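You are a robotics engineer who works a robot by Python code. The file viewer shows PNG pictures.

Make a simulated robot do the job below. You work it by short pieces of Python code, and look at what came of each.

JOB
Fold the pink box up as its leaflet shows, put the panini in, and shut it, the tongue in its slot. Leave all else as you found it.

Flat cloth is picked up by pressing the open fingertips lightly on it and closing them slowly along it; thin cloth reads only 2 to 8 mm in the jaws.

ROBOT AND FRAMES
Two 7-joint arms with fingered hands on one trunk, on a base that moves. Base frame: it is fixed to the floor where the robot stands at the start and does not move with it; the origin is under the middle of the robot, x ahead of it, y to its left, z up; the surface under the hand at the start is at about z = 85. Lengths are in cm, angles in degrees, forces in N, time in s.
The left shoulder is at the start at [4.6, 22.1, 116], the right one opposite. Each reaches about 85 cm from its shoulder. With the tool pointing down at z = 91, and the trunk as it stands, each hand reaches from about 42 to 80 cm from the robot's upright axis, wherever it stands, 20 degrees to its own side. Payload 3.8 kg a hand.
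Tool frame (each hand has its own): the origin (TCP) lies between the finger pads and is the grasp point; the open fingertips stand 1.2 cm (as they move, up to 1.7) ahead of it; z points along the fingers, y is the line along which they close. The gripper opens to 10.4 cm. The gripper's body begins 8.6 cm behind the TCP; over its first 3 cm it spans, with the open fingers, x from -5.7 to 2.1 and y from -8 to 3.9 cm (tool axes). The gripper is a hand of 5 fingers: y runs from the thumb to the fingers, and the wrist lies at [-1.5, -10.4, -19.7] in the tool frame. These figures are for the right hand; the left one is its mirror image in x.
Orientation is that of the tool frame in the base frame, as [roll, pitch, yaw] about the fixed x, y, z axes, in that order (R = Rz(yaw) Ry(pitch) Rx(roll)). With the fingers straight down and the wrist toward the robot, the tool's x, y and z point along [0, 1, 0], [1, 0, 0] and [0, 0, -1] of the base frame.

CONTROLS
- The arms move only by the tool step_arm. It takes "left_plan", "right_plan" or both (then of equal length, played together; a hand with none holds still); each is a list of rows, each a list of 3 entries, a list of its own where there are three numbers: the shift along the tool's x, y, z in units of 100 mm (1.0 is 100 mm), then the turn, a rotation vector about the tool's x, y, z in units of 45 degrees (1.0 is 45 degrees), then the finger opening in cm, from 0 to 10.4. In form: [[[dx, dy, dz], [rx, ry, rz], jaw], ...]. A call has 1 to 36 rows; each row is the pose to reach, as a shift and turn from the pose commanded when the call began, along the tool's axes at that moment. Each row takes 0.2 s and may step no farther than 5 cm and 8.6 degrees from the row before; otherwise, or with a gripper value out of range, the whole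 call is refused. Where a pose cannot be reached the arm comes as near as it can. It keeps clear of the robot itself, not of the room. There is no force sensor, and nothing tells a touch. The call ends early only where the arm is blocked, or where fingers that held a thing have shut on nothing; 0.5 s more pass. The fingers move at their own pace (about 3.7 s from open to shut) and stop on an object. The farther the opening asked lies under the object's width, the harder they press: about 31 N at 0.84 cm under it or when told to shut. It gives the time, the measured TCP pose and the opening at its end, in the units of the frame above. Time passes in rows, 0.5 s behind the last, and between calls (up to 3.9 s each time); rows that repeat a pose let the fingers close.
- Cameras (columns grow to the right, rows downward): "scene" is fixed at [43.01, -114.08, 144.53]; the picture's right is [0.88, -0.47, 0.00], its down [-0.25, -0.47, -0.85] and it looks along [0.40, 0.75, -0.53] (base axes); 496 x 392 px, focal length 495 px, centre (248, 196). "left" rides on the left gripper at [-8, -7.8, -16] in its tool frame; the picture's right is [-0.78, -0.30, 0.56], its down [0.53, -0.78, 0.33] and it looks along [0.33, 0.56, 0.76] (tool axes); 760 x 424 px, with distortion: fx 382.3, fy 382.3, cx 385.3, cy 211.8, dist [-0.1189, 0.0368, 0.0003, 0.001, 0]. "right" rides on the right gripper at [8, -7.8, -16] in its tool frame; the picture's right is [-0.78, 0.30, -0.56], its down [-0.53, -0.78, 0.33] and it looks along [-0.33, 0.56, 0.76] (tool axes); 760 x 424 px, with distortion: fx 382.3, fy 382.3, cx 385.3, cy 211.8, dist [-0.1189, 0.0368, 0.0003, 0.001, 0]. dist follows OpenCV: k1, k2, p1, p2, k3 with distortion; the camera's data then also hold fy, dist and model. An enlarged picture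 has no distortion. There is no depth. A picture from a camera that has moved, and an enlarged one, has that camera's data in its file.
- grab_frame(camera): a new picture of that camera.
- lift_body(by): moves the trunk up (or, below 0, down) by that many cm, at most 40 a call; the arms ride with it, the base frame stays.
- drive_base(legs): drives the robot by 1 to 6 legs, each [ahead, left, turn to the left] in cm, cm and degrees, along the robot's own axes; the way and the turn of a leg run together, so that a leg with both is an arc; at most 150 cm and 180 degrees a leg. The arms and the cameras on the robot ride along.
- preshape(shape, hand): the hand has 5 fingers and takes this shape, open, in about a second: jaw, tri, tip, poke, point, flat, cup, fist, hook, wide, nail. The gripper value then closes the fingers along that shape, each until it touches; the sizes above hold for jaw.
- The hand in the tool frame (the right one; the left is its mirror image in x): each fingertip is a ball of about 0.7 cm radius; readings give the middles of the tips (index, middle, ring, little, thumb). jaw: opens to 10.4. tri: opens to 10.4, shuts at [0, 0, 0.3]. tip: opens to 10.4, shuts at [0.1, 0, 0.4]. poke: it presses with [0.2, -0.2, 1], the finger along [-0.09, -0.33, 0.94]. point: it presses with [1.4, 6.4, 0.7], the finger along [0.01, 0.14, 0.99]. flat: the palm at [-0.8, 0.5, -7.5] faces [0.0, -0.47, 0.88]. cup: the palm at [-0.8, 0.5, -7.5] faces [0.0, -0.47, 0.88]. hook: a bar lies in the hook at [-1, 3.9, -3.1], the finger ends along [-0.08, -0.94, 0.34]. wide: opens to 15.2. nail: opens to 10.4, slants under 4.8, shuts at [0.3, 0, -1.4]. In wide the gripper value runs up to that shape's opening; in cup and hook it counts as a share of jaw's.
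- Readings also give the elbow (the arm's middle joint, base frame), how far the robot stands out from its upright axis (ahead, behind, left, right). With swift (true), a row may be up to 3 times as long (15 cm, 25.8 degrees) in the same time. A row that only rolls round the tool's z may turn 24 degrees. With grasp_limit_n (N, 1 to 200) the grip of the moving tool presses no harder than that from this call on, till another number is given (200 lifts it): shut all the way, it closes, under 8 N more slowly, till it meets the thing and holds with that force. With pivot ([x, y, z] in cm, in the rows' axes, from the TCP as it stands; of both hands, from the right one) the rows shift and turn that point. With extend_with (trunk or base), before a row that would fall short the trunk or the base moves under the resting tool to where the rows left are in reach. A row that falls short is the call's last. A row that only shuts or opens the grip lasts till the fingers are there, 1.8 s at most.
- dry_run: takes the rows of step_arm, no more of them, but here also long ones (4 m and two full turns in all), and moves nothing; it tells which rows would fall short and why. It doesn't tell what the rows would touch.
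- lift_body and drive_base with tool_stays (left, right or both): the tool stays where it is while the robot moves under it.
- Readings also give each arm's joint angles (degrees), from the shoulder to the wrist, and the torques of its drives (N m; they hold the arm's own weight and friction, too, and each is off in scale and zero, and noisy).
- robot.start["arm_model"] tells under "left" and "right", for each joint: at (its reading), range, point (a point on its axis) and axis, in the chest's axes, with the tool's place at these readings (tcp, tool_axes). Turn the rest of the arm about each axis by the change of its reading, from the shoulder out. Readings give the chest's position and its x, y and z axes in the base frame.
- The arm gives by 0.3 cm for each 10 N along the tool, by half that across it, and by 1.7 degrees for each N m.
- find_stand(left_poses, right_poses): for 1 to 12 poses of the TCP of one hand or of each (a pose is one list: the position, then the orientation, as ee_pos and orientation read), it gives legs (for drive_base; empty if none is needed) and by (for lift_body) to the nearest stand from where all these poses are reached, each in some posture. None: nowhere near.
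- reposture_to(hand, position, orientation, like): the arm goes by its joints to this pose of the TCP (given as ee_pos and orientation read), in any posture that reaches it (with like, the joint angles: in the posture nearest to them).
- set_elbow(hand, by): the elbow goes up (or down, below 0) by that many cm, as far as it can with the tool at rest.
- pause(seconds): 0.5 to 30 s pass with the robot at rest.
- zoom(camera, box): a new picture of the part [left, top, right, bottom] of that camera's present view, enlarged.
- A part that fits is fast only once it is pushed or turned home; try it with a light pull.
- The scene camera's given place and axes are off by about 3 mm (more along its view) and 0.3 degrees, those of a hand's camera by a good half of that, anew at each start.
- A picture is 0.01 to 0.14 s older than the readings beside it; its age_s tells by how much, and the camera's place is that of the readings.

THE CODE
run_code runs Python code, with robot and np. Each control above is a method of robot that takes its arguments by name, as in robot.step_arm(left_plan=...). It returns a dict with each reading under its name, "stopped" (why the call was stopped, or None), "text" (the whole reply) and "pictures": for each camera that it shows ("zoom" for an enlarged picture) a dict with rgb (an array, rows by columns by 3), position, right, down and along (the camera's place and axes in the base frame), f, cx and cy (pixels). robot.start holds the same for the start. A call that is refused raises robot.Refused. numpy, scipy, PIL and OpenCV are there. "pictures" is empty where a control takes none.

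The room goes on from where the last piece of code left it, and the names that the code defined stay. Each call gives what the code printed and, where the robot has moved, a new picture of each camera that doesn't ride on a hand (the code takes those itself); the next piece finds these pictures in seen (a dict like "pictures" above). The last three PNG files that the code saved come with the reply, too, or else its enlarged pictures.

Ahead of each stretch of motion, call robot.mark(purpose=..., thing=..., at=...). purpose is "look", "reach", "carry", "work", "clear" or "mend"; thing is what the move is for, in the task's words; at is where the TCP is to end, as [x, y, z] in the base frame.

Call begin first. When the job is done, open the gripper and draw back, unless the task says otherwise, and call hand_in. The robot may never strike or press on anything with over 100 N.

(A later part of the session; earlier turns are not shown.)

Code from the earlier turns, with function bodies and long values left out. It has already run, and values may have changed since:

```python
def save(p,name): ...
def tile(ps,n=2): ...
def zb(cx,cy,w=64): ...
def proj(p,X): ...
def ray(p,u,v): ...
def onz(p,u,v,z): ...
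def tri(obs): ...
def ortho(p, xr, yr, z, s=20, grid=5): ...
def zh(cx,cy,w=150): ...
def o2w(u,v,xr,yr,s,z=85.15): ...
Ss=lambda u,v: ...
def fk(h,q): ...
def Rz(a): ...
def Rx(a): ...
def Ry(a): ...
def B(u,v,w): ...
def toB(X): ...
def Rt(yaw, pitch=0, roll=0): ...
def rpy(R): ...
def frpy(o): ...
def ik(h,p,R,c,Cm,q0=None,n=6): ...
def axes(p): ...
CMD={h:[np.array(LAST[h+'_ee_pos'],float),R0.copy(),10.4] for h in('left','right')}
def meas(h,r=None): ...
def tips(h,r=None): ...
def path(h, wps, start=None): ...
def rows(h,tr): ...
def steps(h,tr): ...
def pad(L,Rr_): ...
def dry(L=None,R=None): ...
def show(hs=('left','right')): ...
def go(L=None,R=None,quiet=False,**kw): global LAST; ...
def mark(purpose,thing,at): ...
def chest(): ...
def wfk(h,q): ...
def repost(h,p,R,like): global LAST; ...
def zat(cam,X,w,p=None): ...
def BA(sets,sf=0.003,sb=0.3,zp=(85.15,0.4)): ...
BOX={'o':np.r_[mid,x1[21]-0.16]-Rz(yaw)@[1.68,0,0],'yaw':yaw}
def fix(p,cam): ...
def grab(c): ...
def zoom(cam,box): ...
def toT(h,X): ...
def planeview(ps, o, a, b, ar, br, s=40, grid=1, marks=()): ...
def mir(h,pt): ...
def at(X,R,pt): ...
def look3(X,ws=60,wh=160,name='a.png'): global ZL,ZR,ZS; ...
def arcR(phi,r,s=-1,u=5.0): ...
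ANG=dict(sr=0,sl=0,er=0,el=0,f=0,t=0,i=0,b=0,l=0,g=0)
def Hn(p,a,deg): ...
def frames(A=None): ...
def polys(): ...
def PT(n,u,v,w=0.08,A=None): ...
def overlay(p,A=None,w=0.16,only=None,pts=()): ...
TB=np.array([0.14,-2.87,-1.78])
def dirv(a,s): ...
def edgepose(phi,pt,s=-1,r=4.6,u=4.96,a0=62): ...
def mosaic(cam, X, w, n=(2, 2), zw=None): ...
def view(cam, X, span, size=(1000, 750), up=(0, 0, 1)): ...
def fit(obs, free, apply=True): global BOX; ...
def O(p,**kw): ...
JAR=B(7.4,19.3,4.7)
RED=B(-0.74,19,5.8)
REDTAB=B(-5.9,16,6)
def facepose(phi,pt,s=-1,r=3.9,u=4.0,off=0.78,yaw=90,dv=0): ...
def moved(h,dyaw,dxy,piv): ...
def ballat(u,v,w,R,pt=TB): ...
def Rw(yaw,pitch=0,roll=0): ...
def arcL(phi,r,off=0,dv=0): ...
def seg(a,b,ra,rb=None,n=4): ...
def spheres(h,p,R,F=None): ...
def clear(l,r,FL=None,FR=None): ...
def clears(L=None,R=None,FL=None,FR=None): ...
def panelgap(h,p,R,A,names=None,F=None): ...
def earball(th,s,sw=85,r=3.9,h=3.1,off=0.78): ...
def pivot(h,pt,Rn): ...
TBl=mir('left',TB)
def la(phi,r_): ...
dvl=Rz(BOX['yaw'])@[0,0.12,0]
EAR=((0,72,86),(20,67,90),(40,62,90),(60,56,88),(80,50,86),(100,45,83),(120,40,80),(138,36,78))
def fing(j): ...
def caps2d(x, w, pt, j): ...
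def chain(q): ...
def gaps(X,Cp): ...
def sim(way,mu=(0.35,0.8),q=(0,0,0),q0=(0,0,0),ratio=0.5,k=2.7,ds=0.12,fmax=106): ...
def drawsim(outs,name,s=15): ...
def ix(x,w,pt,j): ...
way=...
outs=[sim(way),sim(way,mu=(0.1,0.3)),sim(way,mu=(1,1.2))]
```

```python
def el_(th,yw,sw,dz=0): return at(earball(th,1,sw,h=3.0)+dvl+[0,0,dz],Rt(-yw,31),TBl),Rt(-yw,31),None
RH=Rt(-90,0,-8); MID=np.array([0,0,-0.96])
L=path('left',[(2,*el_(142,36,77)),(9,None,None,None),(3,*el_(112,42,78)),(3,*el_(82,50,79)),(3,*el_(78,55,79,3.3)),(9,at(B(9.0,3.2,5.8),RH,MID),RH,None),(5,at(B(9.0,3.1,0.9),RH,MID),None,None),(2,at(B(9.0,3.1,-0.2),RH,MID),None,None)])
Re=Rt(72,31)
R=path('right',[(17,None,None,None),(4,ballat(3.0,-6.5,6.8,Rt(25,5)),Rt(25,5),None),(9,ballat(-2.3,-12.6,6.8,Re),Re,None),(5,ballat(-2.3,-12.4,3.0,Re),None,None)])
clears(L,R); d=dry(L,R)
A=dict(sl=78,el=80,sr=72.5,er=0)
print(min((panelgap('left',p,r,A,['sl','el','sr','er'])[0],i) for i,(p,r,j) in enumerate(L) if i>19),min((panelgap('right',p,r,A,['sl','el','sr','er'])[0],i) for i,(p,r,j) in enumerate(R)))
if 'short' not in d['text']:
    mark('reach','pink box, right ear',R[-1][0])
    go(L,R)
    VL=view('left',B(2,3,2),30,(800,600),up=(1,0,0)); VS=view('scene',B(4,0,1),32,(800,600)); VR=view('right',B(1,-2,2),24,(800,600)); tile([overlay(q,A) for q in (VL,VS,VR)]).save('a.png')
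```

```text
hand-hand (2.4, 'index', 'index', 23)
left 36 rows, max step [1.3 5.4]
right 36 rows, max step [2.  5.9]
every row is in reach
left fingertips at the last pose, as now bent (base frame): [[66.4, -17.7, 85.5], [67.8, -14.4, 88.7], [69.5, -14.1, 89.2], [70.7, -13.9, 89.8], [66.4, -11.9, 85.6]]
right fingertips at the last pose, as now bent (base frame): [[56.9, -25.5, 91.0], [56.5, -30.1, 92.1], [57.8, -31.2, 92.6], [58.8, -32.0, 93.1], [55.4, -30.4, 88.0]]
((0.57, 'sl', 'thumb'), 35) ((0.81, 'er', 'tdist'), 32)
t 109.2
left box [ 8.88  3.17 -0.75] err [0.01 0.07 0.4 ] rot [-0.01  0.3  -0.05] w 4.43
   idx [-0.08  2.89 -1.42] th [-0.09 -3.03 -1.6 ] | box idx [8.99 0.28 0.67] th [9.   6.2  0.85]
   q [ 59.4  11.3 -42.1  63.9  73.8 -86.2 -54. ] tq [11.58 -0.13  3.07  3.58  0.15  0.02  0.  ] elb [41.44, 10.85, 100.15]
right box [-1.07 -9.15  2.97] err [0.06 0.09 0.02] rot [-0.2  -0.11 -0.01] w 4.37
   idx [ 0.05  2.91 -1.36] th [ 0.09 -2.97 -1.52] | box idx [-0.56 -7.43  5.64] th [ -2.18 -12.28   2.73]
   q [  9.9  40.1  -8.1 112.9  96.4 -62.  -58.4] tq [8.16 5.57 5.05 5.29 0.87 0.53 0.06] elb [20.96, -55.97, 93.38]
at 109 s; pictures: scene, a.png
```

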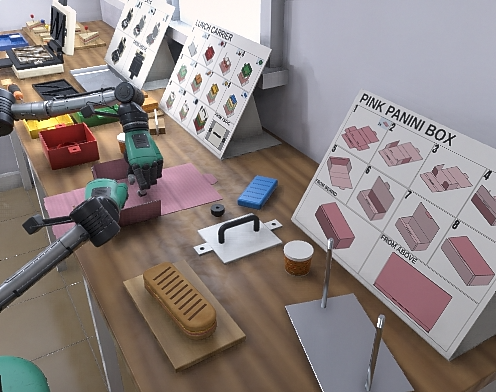

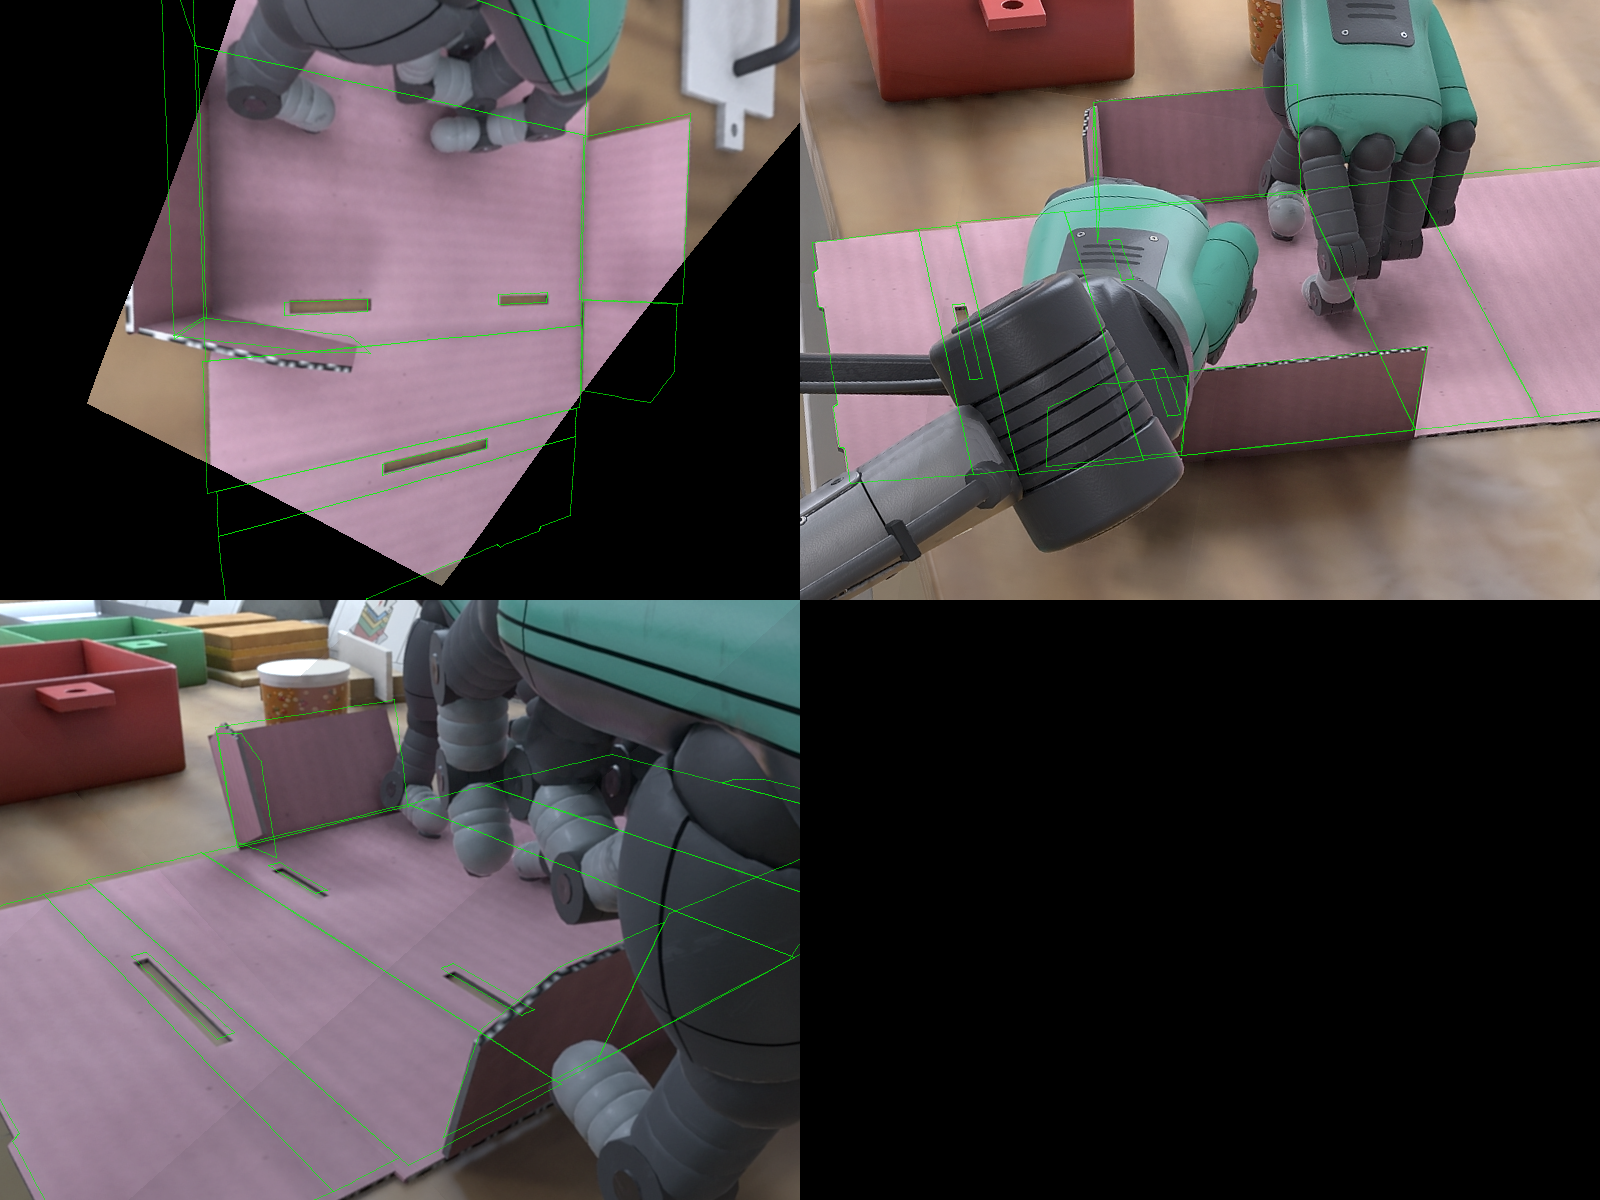

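```python
ANG.update(sl=72,el=77)
dvr=Rz(BOX['yaw'])@[-0.05,-0.15,0]
def er_(th,yw,sw,dz=0): return at(earball(th,-1,sw,h=3.0)+dvr+[0,0,dz],Rt(yw,31),TB),Rt(yw,31),None
R=path('right',[(2,*er_(*e)) for e in EAR[:-1]]+[(3,*er_(142,36,77)),(9,None,None,None),(3,*er_(112,38,78)),(3,*er_(82,38,79)),(3,ballat(-2.6,-5.5,3.6,Rt(32,29)),Rt(32,29),None)])
clears(R=R); d=dry(R=R)
if 'short' not in d['text']:
    mark('work','pink box, right ear',R[-1][0])
    go(R=R)
    A=dict(er=77)
    VL=view('left',B(2,1,2),30,(800,600),up=(1,0,0)); VS=view('scene',B(2,0,1),32,(800,600)); VR=view('right',B(0,-3,2),24,(800,600)); tile([overlay(q,A) for q in (VL,VS,VR)]).save('a.png')
```

```text
hand-hand (1.1, 'palm', 'index', 13)
right 35 rows, max step [1. 3.]
every row is in reach
right fingertips at the last pose, as now bent (base frame): [[59.4, -20.7, 91.4], [56.2, -24.0, 92.7], [56.5, -25.7, 93.2], [56.8, -26.9, 93.7], [55.0, -23.5, 88.6]]
t 117.2
left box [ 8.64  3.1  -0.75] err [-0.23  0.    0.4 ] rot [ 0.18  0.3  -0.14] w 4.49
   idx [-0.09  3.01 -1.43] th [-0.09 -3.03 -1.6 ] | box idx [8.75 0.09 0.67] th [8.76 6.13 0.86]
   q [ 59.3  11.3 -42.2  64.3  73.7 -86.2 -53.5] tq [12.74 -0.04  3.44  3.26 -0.29  0.77 -0.19] elb [41.63, 11.01, 99.91]
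right box [ 0.38 -3.82  3.41] err [ 0.04  0.01 -0.02] rot [ 0.1   0.12 -0.21] w 4.44
   idx [ 0.05  2.91 -1.36] th [ 0.14 -3.03 -1.49] | box idx [ 1.95 -2.77  6.01] th [-2.55 -5.5   3.25]
   q [ -1.4  20.9 -15.6 133.3  24.  -51.6  -4.2] tq [ 6.12  0.67  1.83  6.65  0.2   1.12 -0.03] elb [15.83, -46.95, 88.5]
at 117 s; pictures: scene, a.png
```

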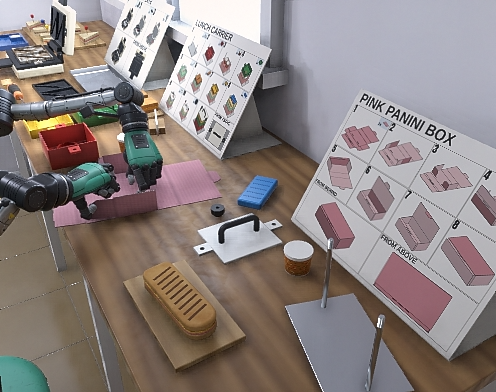

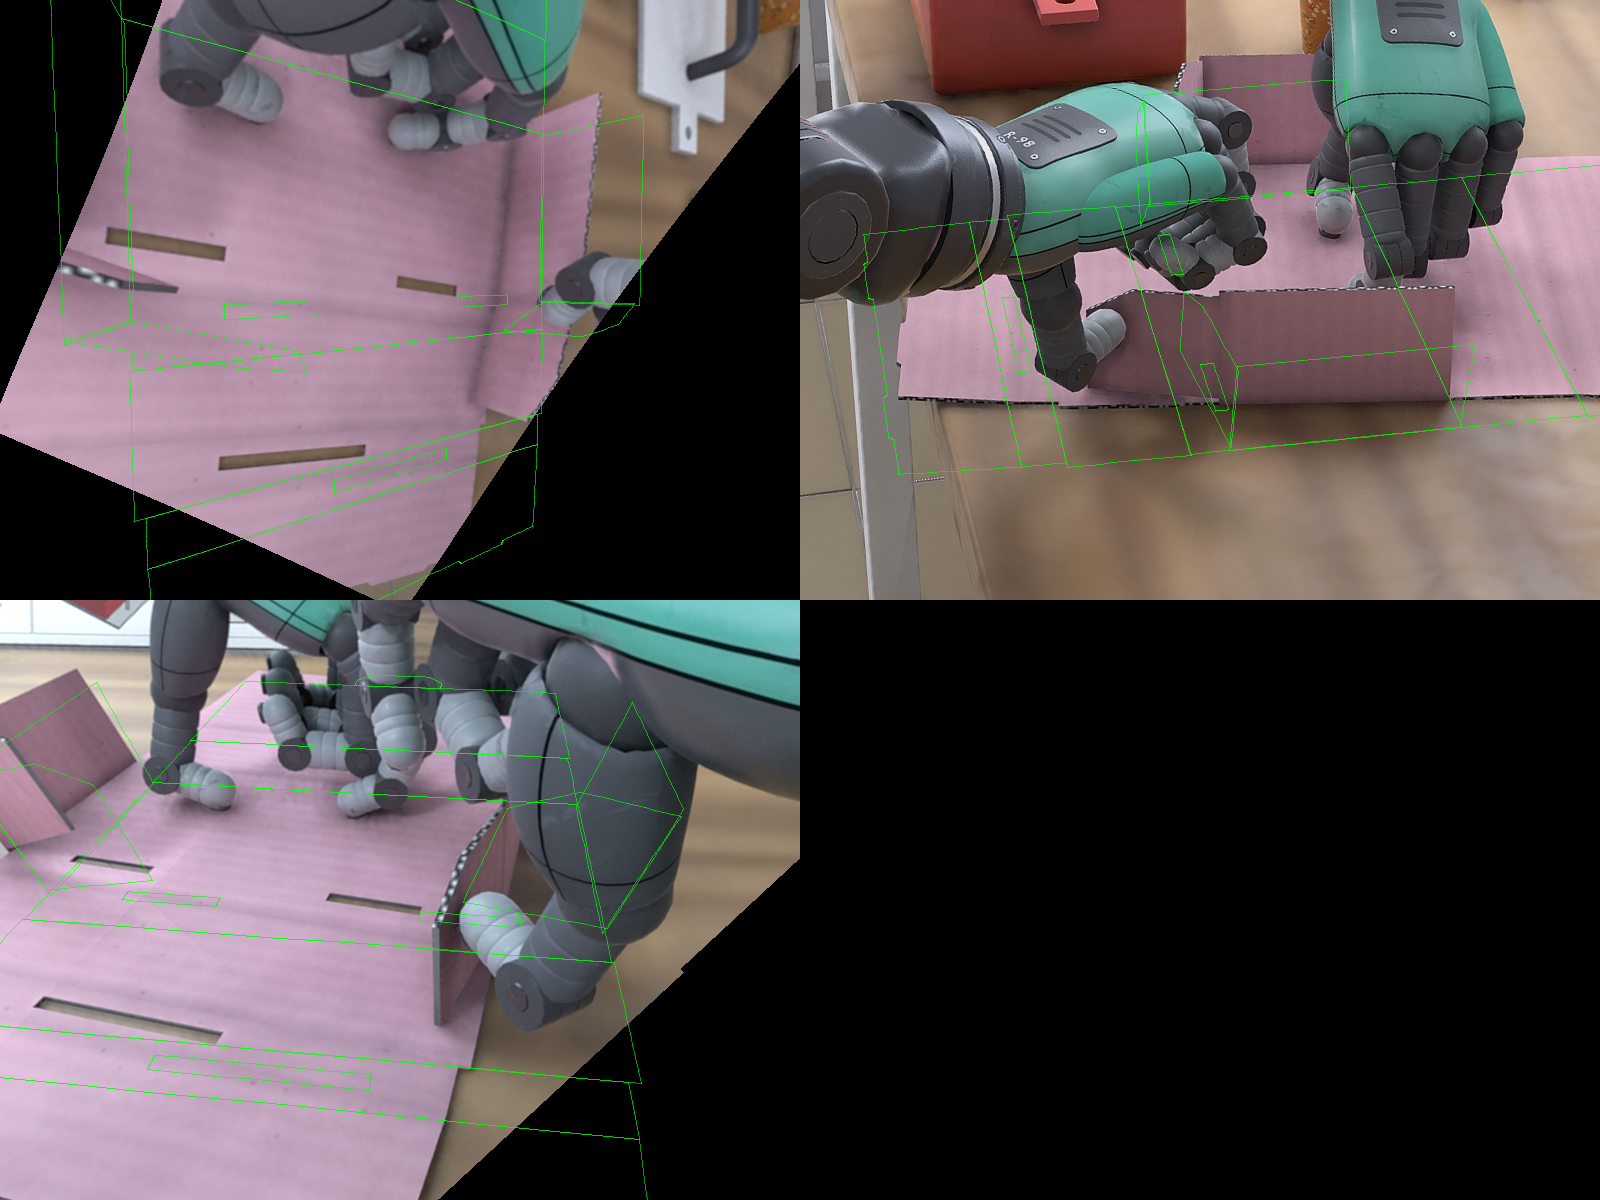

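```python
VS=view('scene',B(2,0,1),32,(1200,750)); VR=view('right',B(0,-1,2),26,(1100,800)); save(VS,'a.png'); save(VR,'b.png')
```

```text
at 117 s; pictures: a.png, b.png
```

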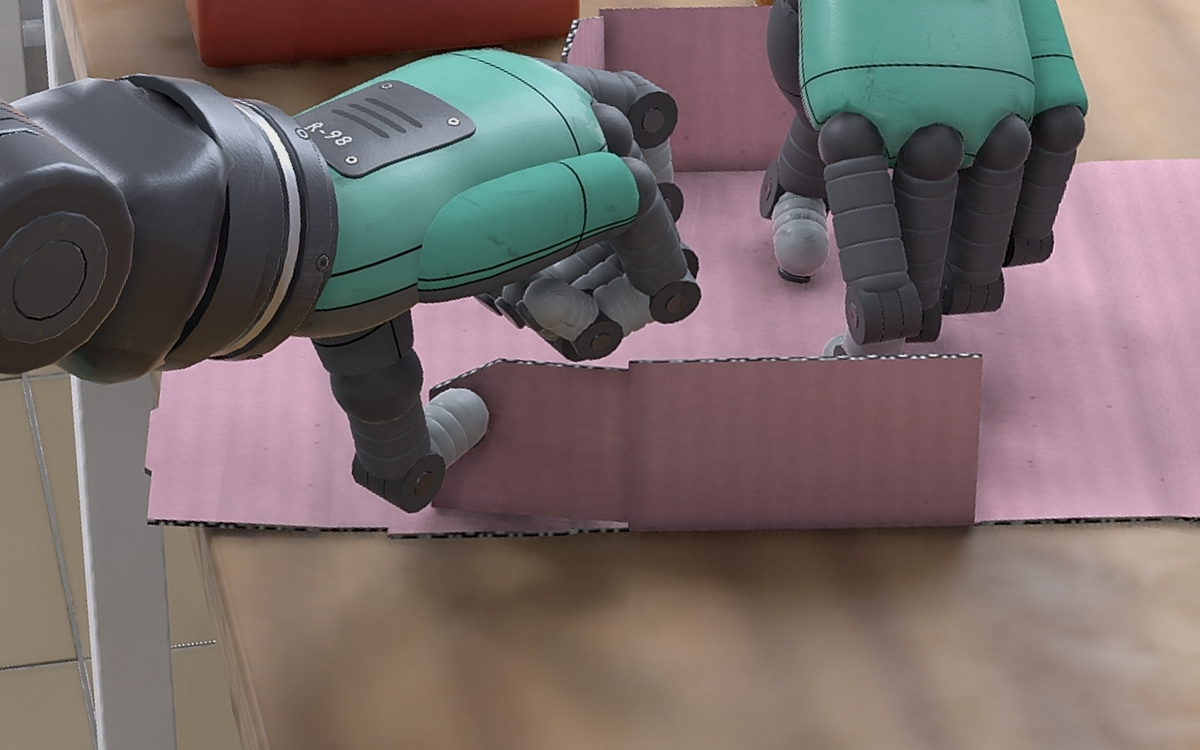

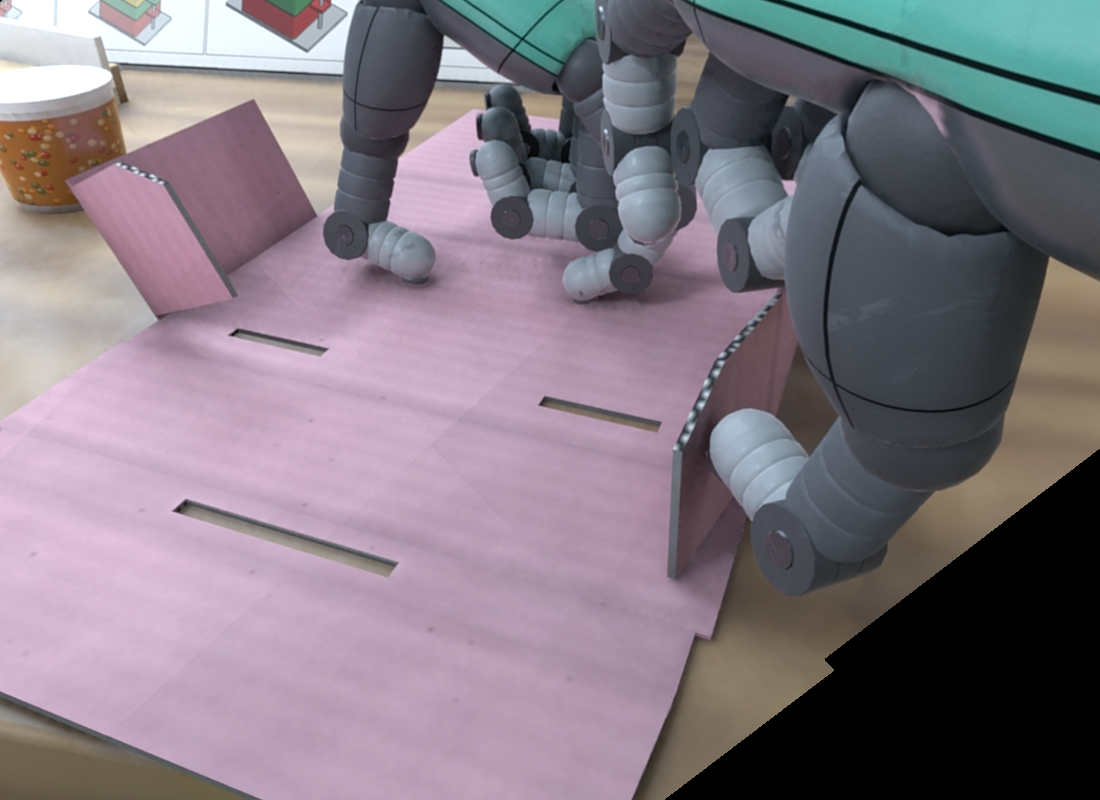

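```python
ANG.update(sr=98,er=15)
oR_=O(VR,ls1=(238,329),ls3=(228,335),ls2=(330,348),ls4=(321,356),rs1=(545,396),rs3=(538,405),rs2=(662,422),rs4=(657,432),ts1=(185,499),ts3=(172,511),ts2=(399,563),ts4=(389,578),rft=(711,637),lbo=(255,100),lfo=(70,180),lei=(237,295),lc2=(170,183),rc2=(672,449),rei=(668,575))
fit(oR_,['x','y','yaw','sr','er','sl','el'])
fit(O(VS,riw=(147,520),rft=(387,534),rbi=(976,521),rbo=(981,354),rfo=(629,361),rc1=(496,359)),['x','y','yaw','sr','er'],False)
print(toB(JAR),toB(RED),toB(REDTAB)); show()
def tabledge(y): return 48.3+(-16.5-y)*0.0454
for v in (-9,-5,0,5,9): X=B(-10.8,v,0); print(v,tabledge(X[1])-X[0])
```

```text
delta {'x': 1.3, 'y': 3.48, 'yaw': -8.04, 'sr': -4.98, 'er': -2.36, 'sl': -6.18, 'el': 0.43} res [0.09 0.05 0.03 0.03 0.05 0.05 0.08 0.08 0.02 0.06 0.02 0.05 0.08 0.19 0.17 0.04 0.07 0.04 0.04]
[ 58.86 -14.5   85.31] -7.79 {'sr': 93.0, 'sl': 65.8, 'er': 12.6, 'el': 77.4, 'f': 0.0, 't': 0.0, 'i': 0.0, 'b': 0.0, 'l': 0.0, 'g': 0.0}
delta {'x': 0.27, 'y': 0.06, 'yaw': -0.37, 'sr': 0.35, 'er': -3.48} res [0.05 0.07 0.07 0.03 0.04 0.06]
[ 59.13 -14.44  85.31] -8.16 {'sr': 93.4, 'sl': 65.8, 'er': 9.2, 'el': 77.4, 'f': 0.0, 't': 0.0, 'i': 0.0, 'b': 0.0, 'l': 0.0, 'g': 0.0}
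[ 9.02 20.63  4.7 ] [ 1.06 18.88  5.8 ] [-3.48 15.    6.  ]
left box [ 7.3   0.66 -0.75] err [-0.23 -0.03  0.4 ] rot [ 0.18  0.3  -0.14] w 4.49
   idx [-0.09  3.01 -1.43] th [-0.09 -3.03 -1.6 ] | box idx [ 7.83 -2.31  0.67] th [7.   3.67 0.86]
   q [ 59.3  11.3 -42.2  64.3  73.7 -86.2 -53.5] tq [12.74 -0.04  3.44  3.26 -0.29  0.77 -0.19] elb [41.63, 11.01, 99.91]
right box [ 0.09 -7.36  3.41] err [ 0.04  0.01 -0.02] rot [ 0.1   0.12 -0.21] w 4.44
   idx [ 0.05  2.91 -1.36] th [ 0.14 -3.03 -1.49] | box idx [ 1.5  -6.1   6.01] th [-2.57 -9.43  3.25]
   q [ -1.4  20.9 -15.6 133.3  24.  -51.6  -4.2] tq [ 6.12  0.67  1.83  6.65  0.2   1.12 -0.03] elb [15.83, -46.95, 88.5]
-9 1.6108366266275453
-5 0.8888452840139962
0 -0.013643894252936661
5 -0.9161330725198766
9 -1.6381244151334258
at 117 s; pictures: none, as the robot has not moved
```

```python
BOX['o']=BOX['o']+[0.1,0.02,0]; BOX['yaw']=-7.95
def er2(th,yw,sw,pt,r,h): return at(earball(th,-1,sw,r=r,h=h),Rt(yw,pt),TB),Rt(yw,pt),None
R=path('right',[(4,ballat(-3.0,-11.6,3.4,Rt(66,20)),Rt(66,20),None),(4,ballat(-3.1,-11.2,1.6,Rt(88,7)),Rt(88,7),None),(2,*er2(8,88,84,7,4.45,1.55)),(3,*er2(28,82,86,7,4.4,1.55)),(3,*er2(52,70,84,9,4.3,1.6))])
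clears(R=R); d=dry(R=R)
print([panelgap('right',p,r,A,['sr','er','f'])[:2] for (p,r,j),A in ((R[4],dict(sr=72,er=3)),(R[7],dict(sr=72,er=3)),(R[12],dict(sr=86,er=28)),(R[-1],dict(sr=82,er=52)))])
if 'short' not in d['text']:
    mark('mend','pink box, right ear',R[-1][0])
    go(R=R)
    A=dict(er=52,sr=84)
    VL=view('left',B(2,-1,2),30,(800,600),up=(1,0,0)); VS=view('scene',B(2,0,1),32,(800,600)); VR=view('right',B(0,-4,2),24,(800,600)); tile([overlay(q,A) for q in (VL,VS,VR)]).save('a.png')
```

```text
hand-hand (2.5, 'palm', 'curl', 15)
right 16 rows, max step [0.8 6.8]
every row is in reach
right fingertips at the last pose, as now bent (base frame): [[59.0, -15.9, 87.8], [58.1, -19.7, 90.6], [59.3, -20.9, 91.3], [60.3, -21.6, 91.9], [56.1, -21.0, 87.0]]
[[(0.52, 'er', 'tdist'), (0.92, 'er', 'curl')], [(0.55, 'er', 'tdist'), (0.62, 'er', 'curl')], [(0.0, 'er', 'tdist'), (0.77, 'f', 'tdist')], [(-0.03, 'er', 'tdist'), (1.01, 'er', 'curl')]]
t 120.9
left box [ 7.56  0.72 -0.72] err [0.13 0.05 0.43] rot [-0.03  0.3  -0.24] w 4.33
   idx [-0.14  2.83 -1.48] th [ 0.01 -3.08 -1.52] | box idx [ 8.03 -2.07  0.77] th [7.31 3.8  0.78]
   q [ 59.5  11.2 -42.   63.6  73.8 -86.1 -54.1] tq [10.36 -2.16  2.03  4.2   0.99 -0.37  0.09] elb [41.71, 10.88, 100.03]
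right box [-0.67 -4.45  0.87] err [-0.05 -0.49  0.2 ] rot [ 0.6   0.12 -0.13] w 4.44
   idx [ 0.05  2.91 -1.36] th [ 0.14 -3.03 -1.49] | box idx [ 0.2  -1.91  2.64] th [-1.89 -7.42  1.9 ]
   q [ 28.8  30.7 -31.4 115.8  55.1 -70.8 -18.5] tq [ 8.8  -0.89  2.93  4.01 -0.05  1.92 -0.08] elb [29.52, -50.98, 93.19]
at 121 s; pictures: scene, a.png
```

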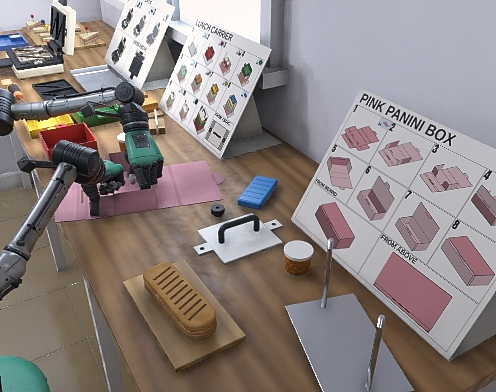

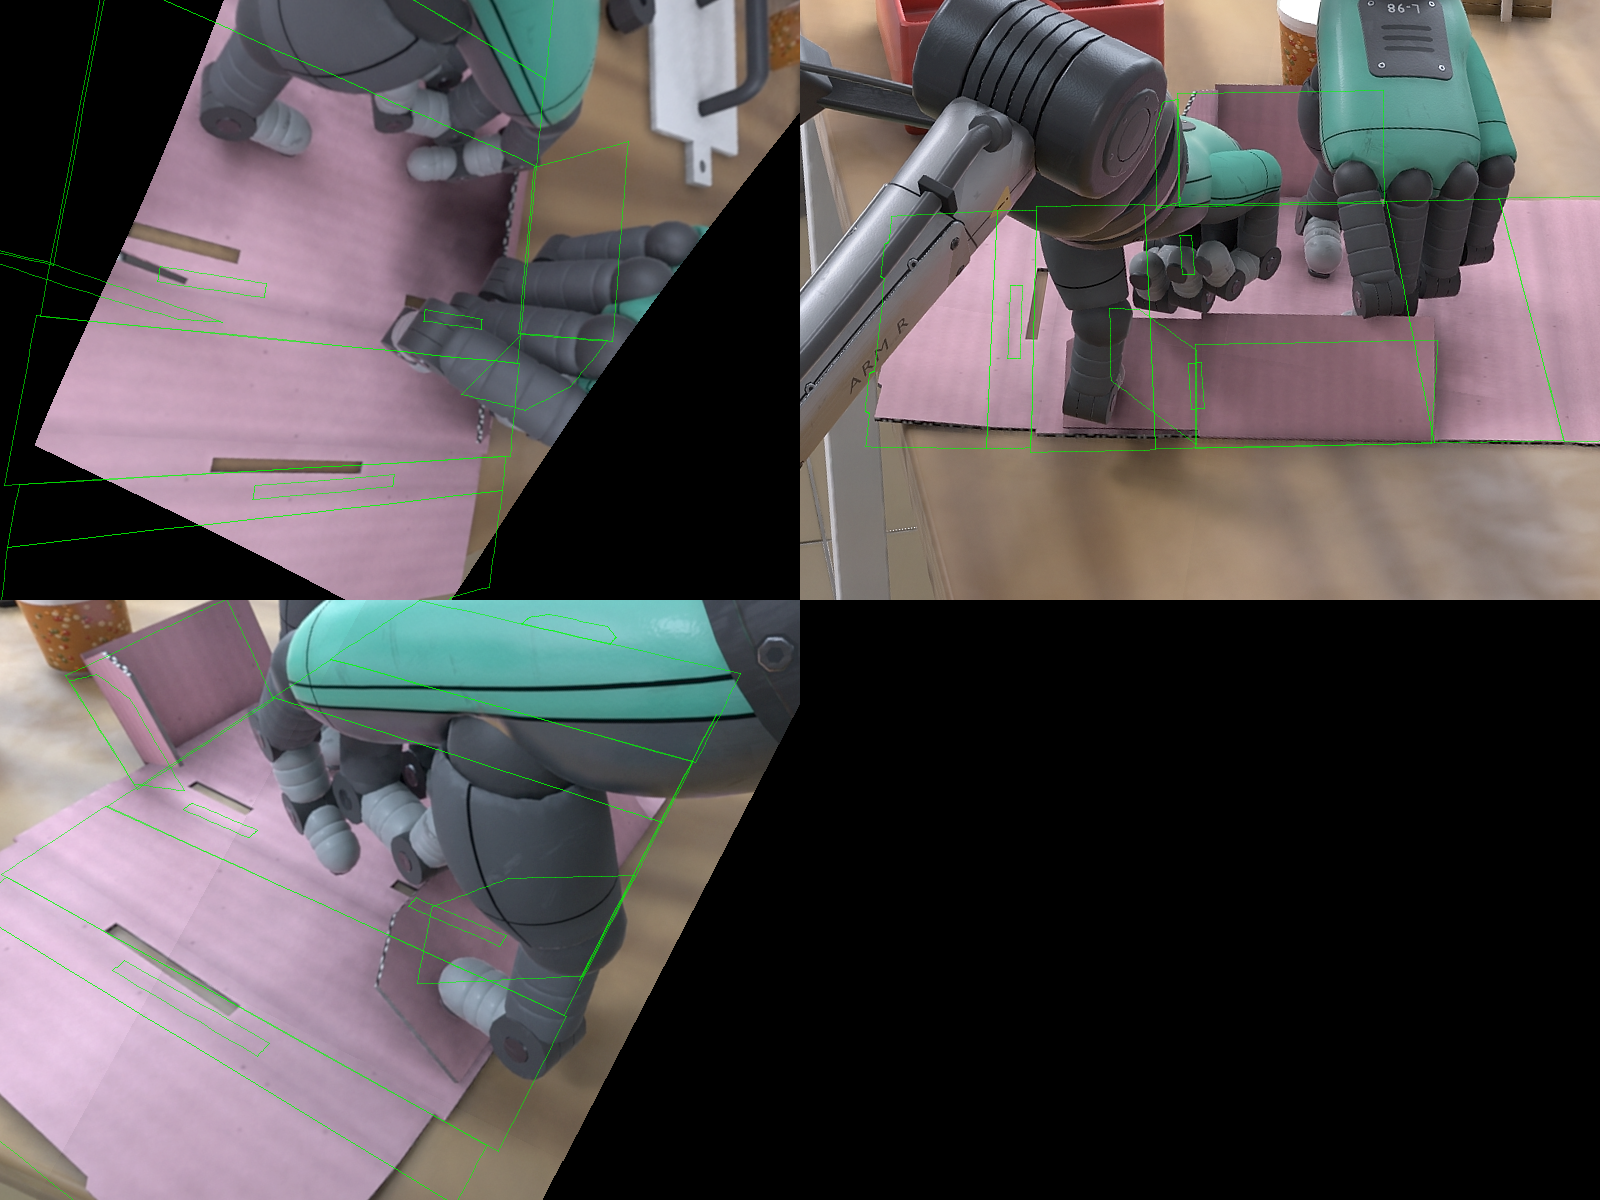

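```python
R=path('right',[(3,ballat(-2.2,-9.0,3.0,Rt(68,12)),Rt(68,12),None),(3,ballat(-2.5,-10.6,5.4,Rt(55,12)),Rt(55,12),None),(5,ballat(-2.6,-11.2,6.0,Rt(28,10)),Rt(28,10),None)])
clears(R=R); mark('mend','pink box, right ear',R[-1][0]); go(R=R)
VS=view('scene',B(2,0,1),32,(1200,750)); VR=view('right',B(0,-2,1),28,(1100,800),up=(1,0,0)); save(VS,'a.png'); save(VR,'b.png')
```

```text
hand-hand (2.8, 'palm', 'curl', 0)
t 124.0
left box [ 7.53  0.69 -0.74] err [0.1  0.01 0.41] rot [ 0.18  0.4  -0.15] w 4.43
   idx [-0.13  2.85 -1.39] th [-0.08 -2.96 -1.52] | box idx [ 8.   -2.13  0.65] th [7.22 3.63 0.79]
   q [ 59.6  11.2 -42.2  63.9  73.7 -86.2 -53.9] tq [11.04 -0.79  2.83  3.11  0.43  0.02  0.02] elb [41.59, 10.85, 99.87]
right box [ 0.18 -9.83  4.64] err [-0.05  0.02 -0.11] rot [-0.1  -0.04  0.25] w 4.36
   idx [ 0.05  2.91 -1.36] th [ 0.06 -3.04 -1.52] | box idx [ 2.49 -8.56  6.49] th [ -2.73 -11.29   5.6 ]
   q [ 18.7  28.5 -25.9 133.3  17.9 -81.9  22.8] tq [ 8.24  1.81  3.44  5.48 -0.28  0.82 -0.06] elb [25.13, -49.87, 90.63]
at 124 s; pictures: scene, a.png, b.png
```

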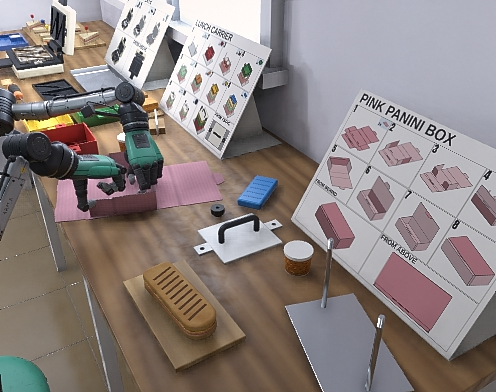

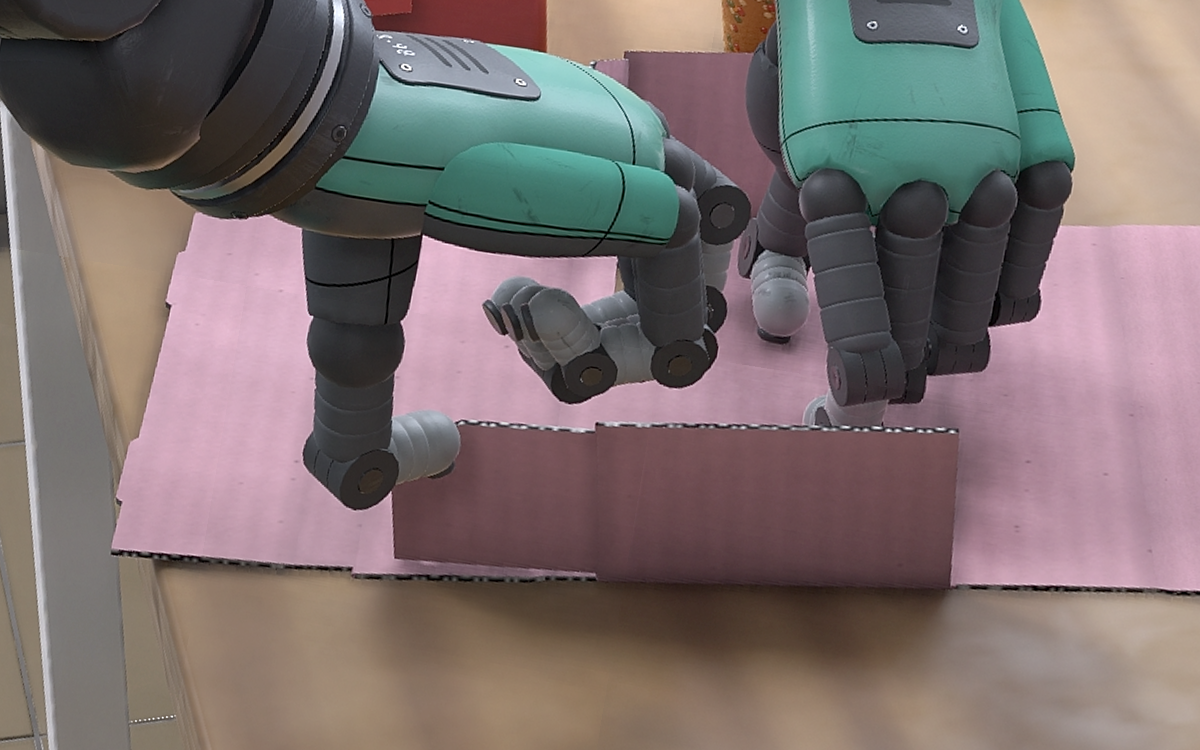

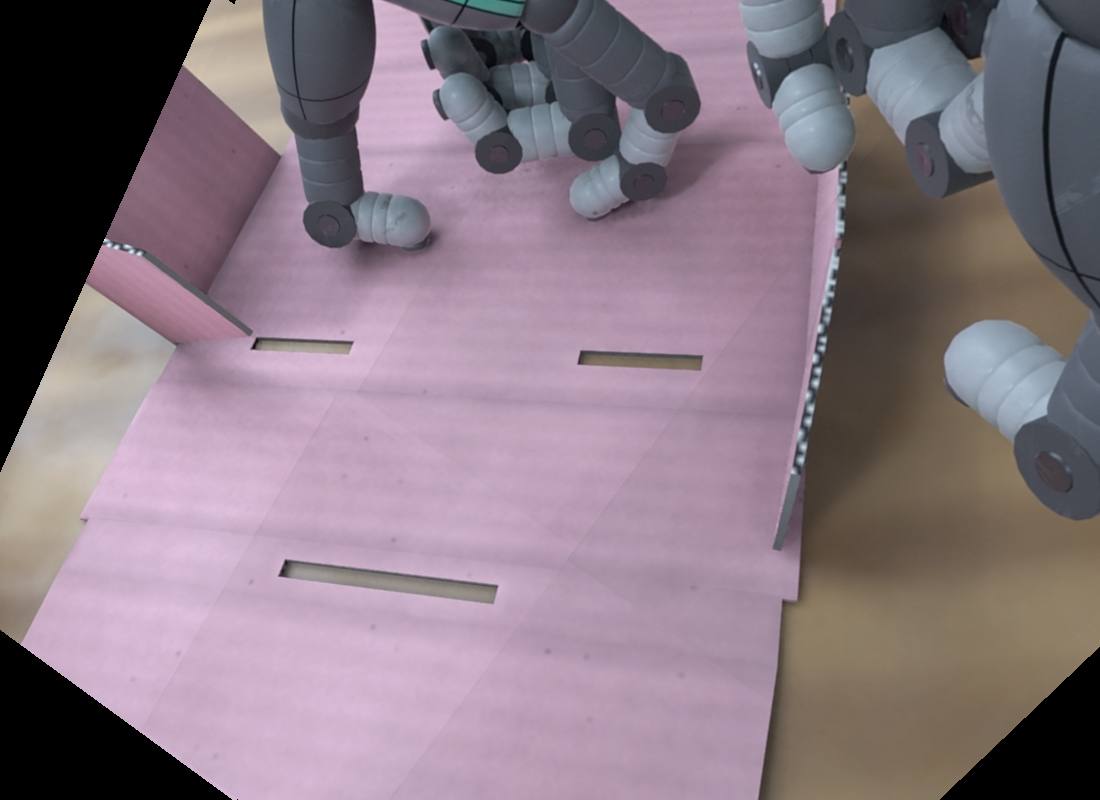

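```python
ANG.update(sr=85,er=5)
oR_=O(VR,ls1=(256,338),ls3=(250,350),ls2=(354,340),ls4=(348,354),rs1=(581,350),rs3=(578,365),rs2=(703,355),rs4=(701,370),ts1=(285,559),ts3=(277,577),ts2=(499,585),ts4=(494,604),rft=(797,600),lft=(81,518),lbi=(280,155),lei=(252,333),lc2=(146,253),rc2=(792,474),rei=(773,547))
fit(oR_,['x','y','yaw','sr','er','sl','el']); BR=dict(o=BOX['o'].copy(),yaw=BOX['yaw'])
fit(O(VS,riw=(111,549),rft=(351,574),rbi=(951,585),rbo=(958,429),rfo=(596,422),rc1=(458,421)),['x','y','yaw','sr','er'],False)
print(toB(JAR),toB(RED),toB(REDTAB)); show()
for v in (-9,-5,0,5,9): X=B(-10.8,v,0); print(v,tabledge(X[1])-X[0])
print(B(24.96,-9.65,0),B(24.96,9.65,0))
```

```text
delta {'x': 0.77, 'y': 1.13, 'yaw': -4.27, 'sr': -1.38, 'er': 0.58, 'sl': -0.05, 'el': -0.68} res [0.06 0.04 0.01 0.02 0.01 0.02 0.03 0.03 0.02 0.03 0.02 0.03 0.04 0.1  0.02 0.01 0.01 0.04 0.04]
[ 59.73 -13.35  85.31] -12.22 {'sr': 83.6, 'sl': 65.8, 'er': 5.6, 'el': 76.7, 'f': 0.0, 't': 0.0, 'i': 0.0, 'b': 0.0, 'l': 0.0, 'g': 0.0}
delta {'x': 0.29, 'y': -0.19, 'yaw': -0.74, 'sr': 1.08, 'er': -3.19} res [0.07 0.07 0.05 0.03 0.04 0.06]
[ 60.02 -13.54  85.31] -12.95 {'sr': 84.7, 'sl': 65.8, 'er': 2.4, 'el': 76.7, 'f': 0.0, 't': 0.0, 'i': 0.0, 'b': 0.0, 'l': 0.0, 'g': 0.0}
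[ 6.79 19.95  4.7 ] [-1.01 17.59  5.8 ] [-5.23 13.38  6.  ]
left box [ 6.94 -0.02 -0.74] err [0.1  0.02 0.41] rot [ 0.18  0.4  -0.15] w 4.43
   idx [-0.13  2.85 -1.39] th [-0.08 -2.96 -1.52] | box idx [ 7.62 -2.8   0.65] th [6.42 2.89 0.79]
   q [ 59.6  11.2 -42.2  63.9  73.7 -86.2 -53.9] tq [11.04 -0.79  2.83  3.11  0.43  0.02  0.02] elb [41.59, 10.85, 99.87]
right box [  0.4  -11.06   4.64] err [-0.05  0.02 -0.11] rot [-0.1  -0.04  0.25] w 4.36
   idx [ 0.05  2.91 -1.36] th [ 0.06 -3.04 -1.52] | box idx [ 2.6  -9.62  6.49] th [ -2.4  -12.74   5.6 ]
   q [ 18.7  28.5 -25.9 133.3  17.9 -81.9  22.8] tq [ 8.24  1.81  3.44  5.48 -0.28  0.82 -0.06] elb [25.13, -49.87, 90.63]
-9 1.1827223431442917
-5 0.1588853206413603
0 -1.1209109574872969
5 -2.400707235615961
9 -3.4245442581188783
[ 82.08 -28.06  85.31] [86.17 -9.2  85.31]
at 124 s; pictures: none, as the robot has not moved
```

```python
RH=Rt(-85,0,-8); pL=CMD['left'][0]
L=path('left',[(2,pL+[0,0,1.3],None,None),(5,at(B(9.15,3.0,0.9),RH,MID),RH,None),(3,at(B(9.15,3.0,-0.2),RH,MID),None,None)])
def er3(th,yw,sw,pt,r=4.0,h=3.45,ro=-10): Rk=Rt(yw,pt,ro); return at(earball(th,-1,sw,r=r,h=h),Rk,TB),Rk,None
Rk=Rt(25,8,-10)
R=path('right',[(6,ballat(-2.55,-11.0,5.8,Rk),Rk,None),(4,ballat(-2.55,-10.95,3.5,Rk),None,None),(2,*er3(6,13,86,8)),(3,*er3(24,-1,86,8)),(3,*er3(44,-11,86,8))])
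clears(L,R); d=dry(L,R)
print([panelgap('right',p,r,A,['sr','er','f'])[:3] for (p,r,j),A in ((R[9],dict(sr=84,er=5)),(R[11],dict(sr=86,er=6)),(R[14],dict(sr=86,er=24)),(R[-1],dict(sr=86,er=44)))])
if 'short' not in d['text']:
    mark('mend','pink box, right ear',R[-1][0])
    go(L,R)
    A=dict(er=44,sr=86)
    VL=view('left',B(2,-1,2),30,(800,600),up=(1,0,0)); VS=view('scene',B(2,0,1),32,(800,600)); VR=view('right',B(0,-5,2),20,(800,600),up=(1,0,0)); tile([overlay(q,A) for q in (VL,VS,VR)]).save('a.png')
```

```text
hand-hand (4.2, 'palm', 'index', 1)
left 18 rows, max step [0.9 1.5]
right 18 rows, max step [0.7 6. ]
every row is in reach
left fingertips at the last pose, as now bent (base frame): [[68.8, -15.2, 85.5], [70.6, -12.1, 88.7], [72.3, -12.0, 89.2], [73.5, -12.0, 89.8], [69.5, -9.4, 85.6]]
right fingertips at the last pose, as now bent (base frame): [[61.5, -22.6, 89.4], [57.9, -21.6, 92.4], [56.9, -22.8, 93.4], [56.4, -23.7, 94.2], [56.1, -20.4, 88.7]]
[[(0.26, 'sr', 'curl'), (0.37, 'er', 'curl'), (0.59, 'er', 'tdist')], [(0.0, 'er', 'tdist'), (0.22, 'sr', 'curl'), (0.37, 'er', 'curl')], [(0.0, 'er', 'tdist'), (0.23, 'sr', 'index'), (0.34, 'sr', 'curl')], [(-0.0, 'er', 'tdist'), (0.45, 'sr', 'index'), (0.47, 'er', 'curl')]]
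t 127.8
left box [ 8.85  2.82 -0.83] err [-0.16 -0.16  0.32] rot [ 0.17  0.3  -0.21] w 4.39
   idx [-0.13  2.85 -1.39] th [-0.08 -2.96 -1.52] | box idx [ 9.17 -0.01  0.56] th [8.71 5.78 0.7 ]
   q [ 67.    7.2 -41.9  46.7  76.  -90.4 -68.9] tq [11.96 -0.43  2.85  3.04  0.02  0.56 -0.15] elb [43.81, 8.64, 103.14]
right box [ 0.98 -8.5   2.4 ] err [-0.01  0.05  0.04] rot [ 0.06  0.03 -0.21] w 4.43
   idx [ 0.05  2.91 -1.36] th [ 0.06 -3.04 -1.52] | box idx [ 3.69 -8.66  4.11] th [-2.14 -7.65  3.46]
   q [  29.3    5.9  -44.6  114.3  -26.8 -111.8   49. ] tq [10.08 -3.62  2.18  5.64 -0.78  0.39  0.06] elb [30.1, -38.44, 89.54]
at 128 s; pictures: scene, a.png
```

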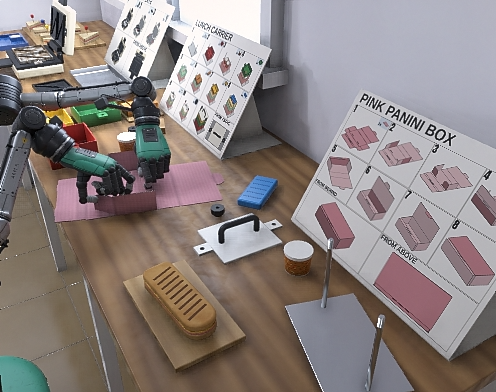

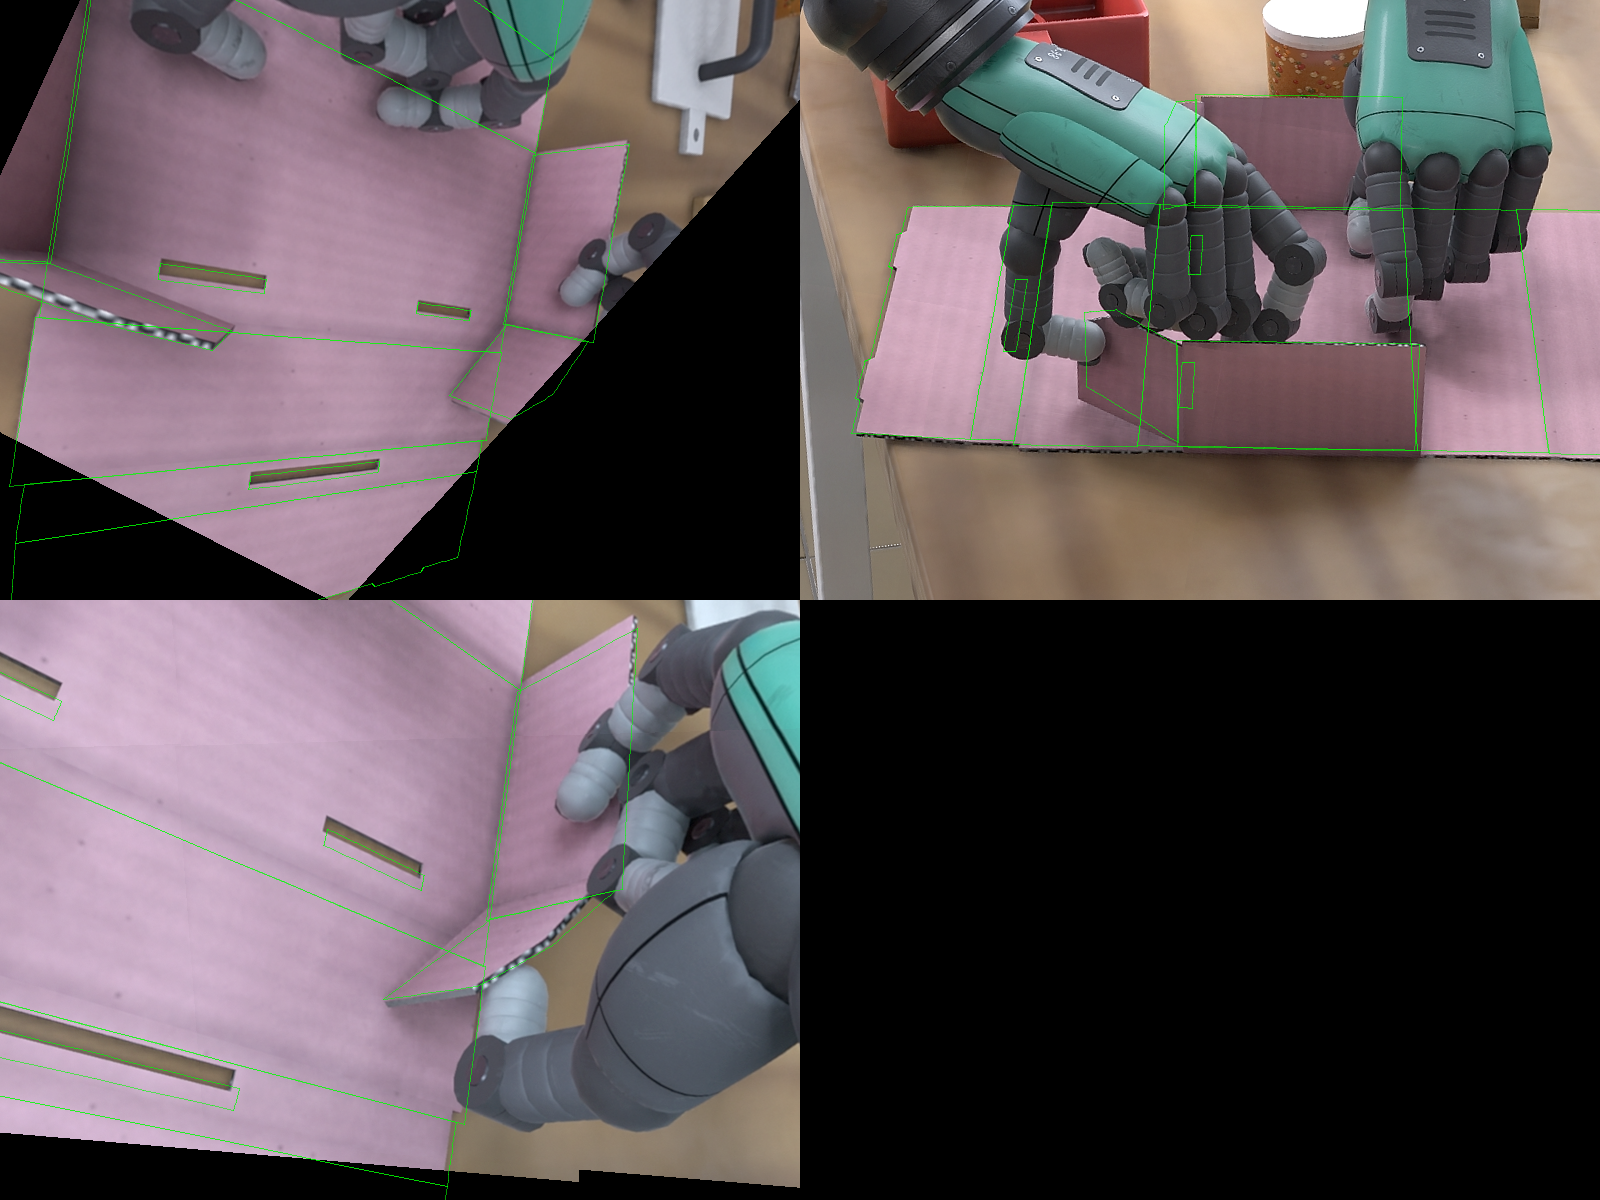

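```python
BOX['o']=B(0.17,-0.05,0)
R=path('right',[(2,*er3(62,-10,85,16,ro=-8,h=3.4)),(2,*er3(82,-5,84,25,ro=-5,h=3.3)),(2,*er3(102,0,82,30,ro=-3,h=3.1)),(2,*er3(122,4,80,31,ro=-3,h=3.0,r=3.9)),(3,*er3(142,8,78,31,ro=-3,h=3.0,r=3.9))])
L=path('left',[(3,CMD['left'][0]-[0,0,0.12],None,None)])
clears(L,R); d=dry(L,R)
if 'short' not in d['text']:
    mark('work','pink box, right ear',R[-1][0])
    go(L,R)
    A=dict(er=142,sr=78)
    VL=view('left',B(2,-1,2),30,(800,600),up=(1,0,0)); VS=view('scene',B(2,0,1),32,(800,600)); VR=view('right',B(2,-5,2),20,(800,600)); tile([overlay(q,A) for q in (VL,VS,VR)]).save('a.png')
```

```text
hand-hand (3.5, 'index', 'index', 7)
left 11 rows, max step [0. 0.]
right 11 rows, max step [0.9 5.6]
every row is in reach
left fingertips at the last pose, as now bent (base frame): [[68.8, -15.2, 85.4], [70.6, -12.1, 88.6], [72.3, -12.0, 89.1], [73.5, -12.0, 89.7], [69.5, -9.4, 85.5]]
right fingertips at the last pose, as now bent (base frame): [[67.4, -21.6, 91.6], [62.9, -22.2, 92.8], [62.1, -23.8, 93.4], [61.6, -24.9, 93.9], [62.3, -21.4, 88.6]]
t 130.5
left box [ 8.71  2.87 -0.81] err [-0.14 -0.17  0.46] rot [ 0.27  0.3  -0.21] w 4.4
   idx [-0.13  2.85 -1.39] th [-0.08 -2.96 -1.52] | box idx [9.02 0.03 0.57] th [8.56 5.82 0.72]
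   q [ 67.1   7.1 -41.9  46.4  76.  -90.4 -69. ] tq [11.91  0.26  2.04  2.77 -0.34  0.5  -0.18] elb [43.73, 8.64, 102.99]
right box [ 7.41 -6.96  3.58] err [ 0.01 -0.05 -0.02] rot [-0.09 -0.18  0.11] w 4.44
   idx [ 0.05  2.91 -1.36] th [ 0.06 -3.04 -1.52] | box idx [ 9.16 -6.52  6.24] th [ 4.05 -7.37  3.31]
   q [ 27.9  24.4 -48.5 118.8 -25.5 -76.   56.6] tq [ 9.06 -0.16  4.19  6.16 -0.9   0.57  0.04] elb [28.84, -47.47, 90.93]
at 131 s; pictures: scene, a.png
```

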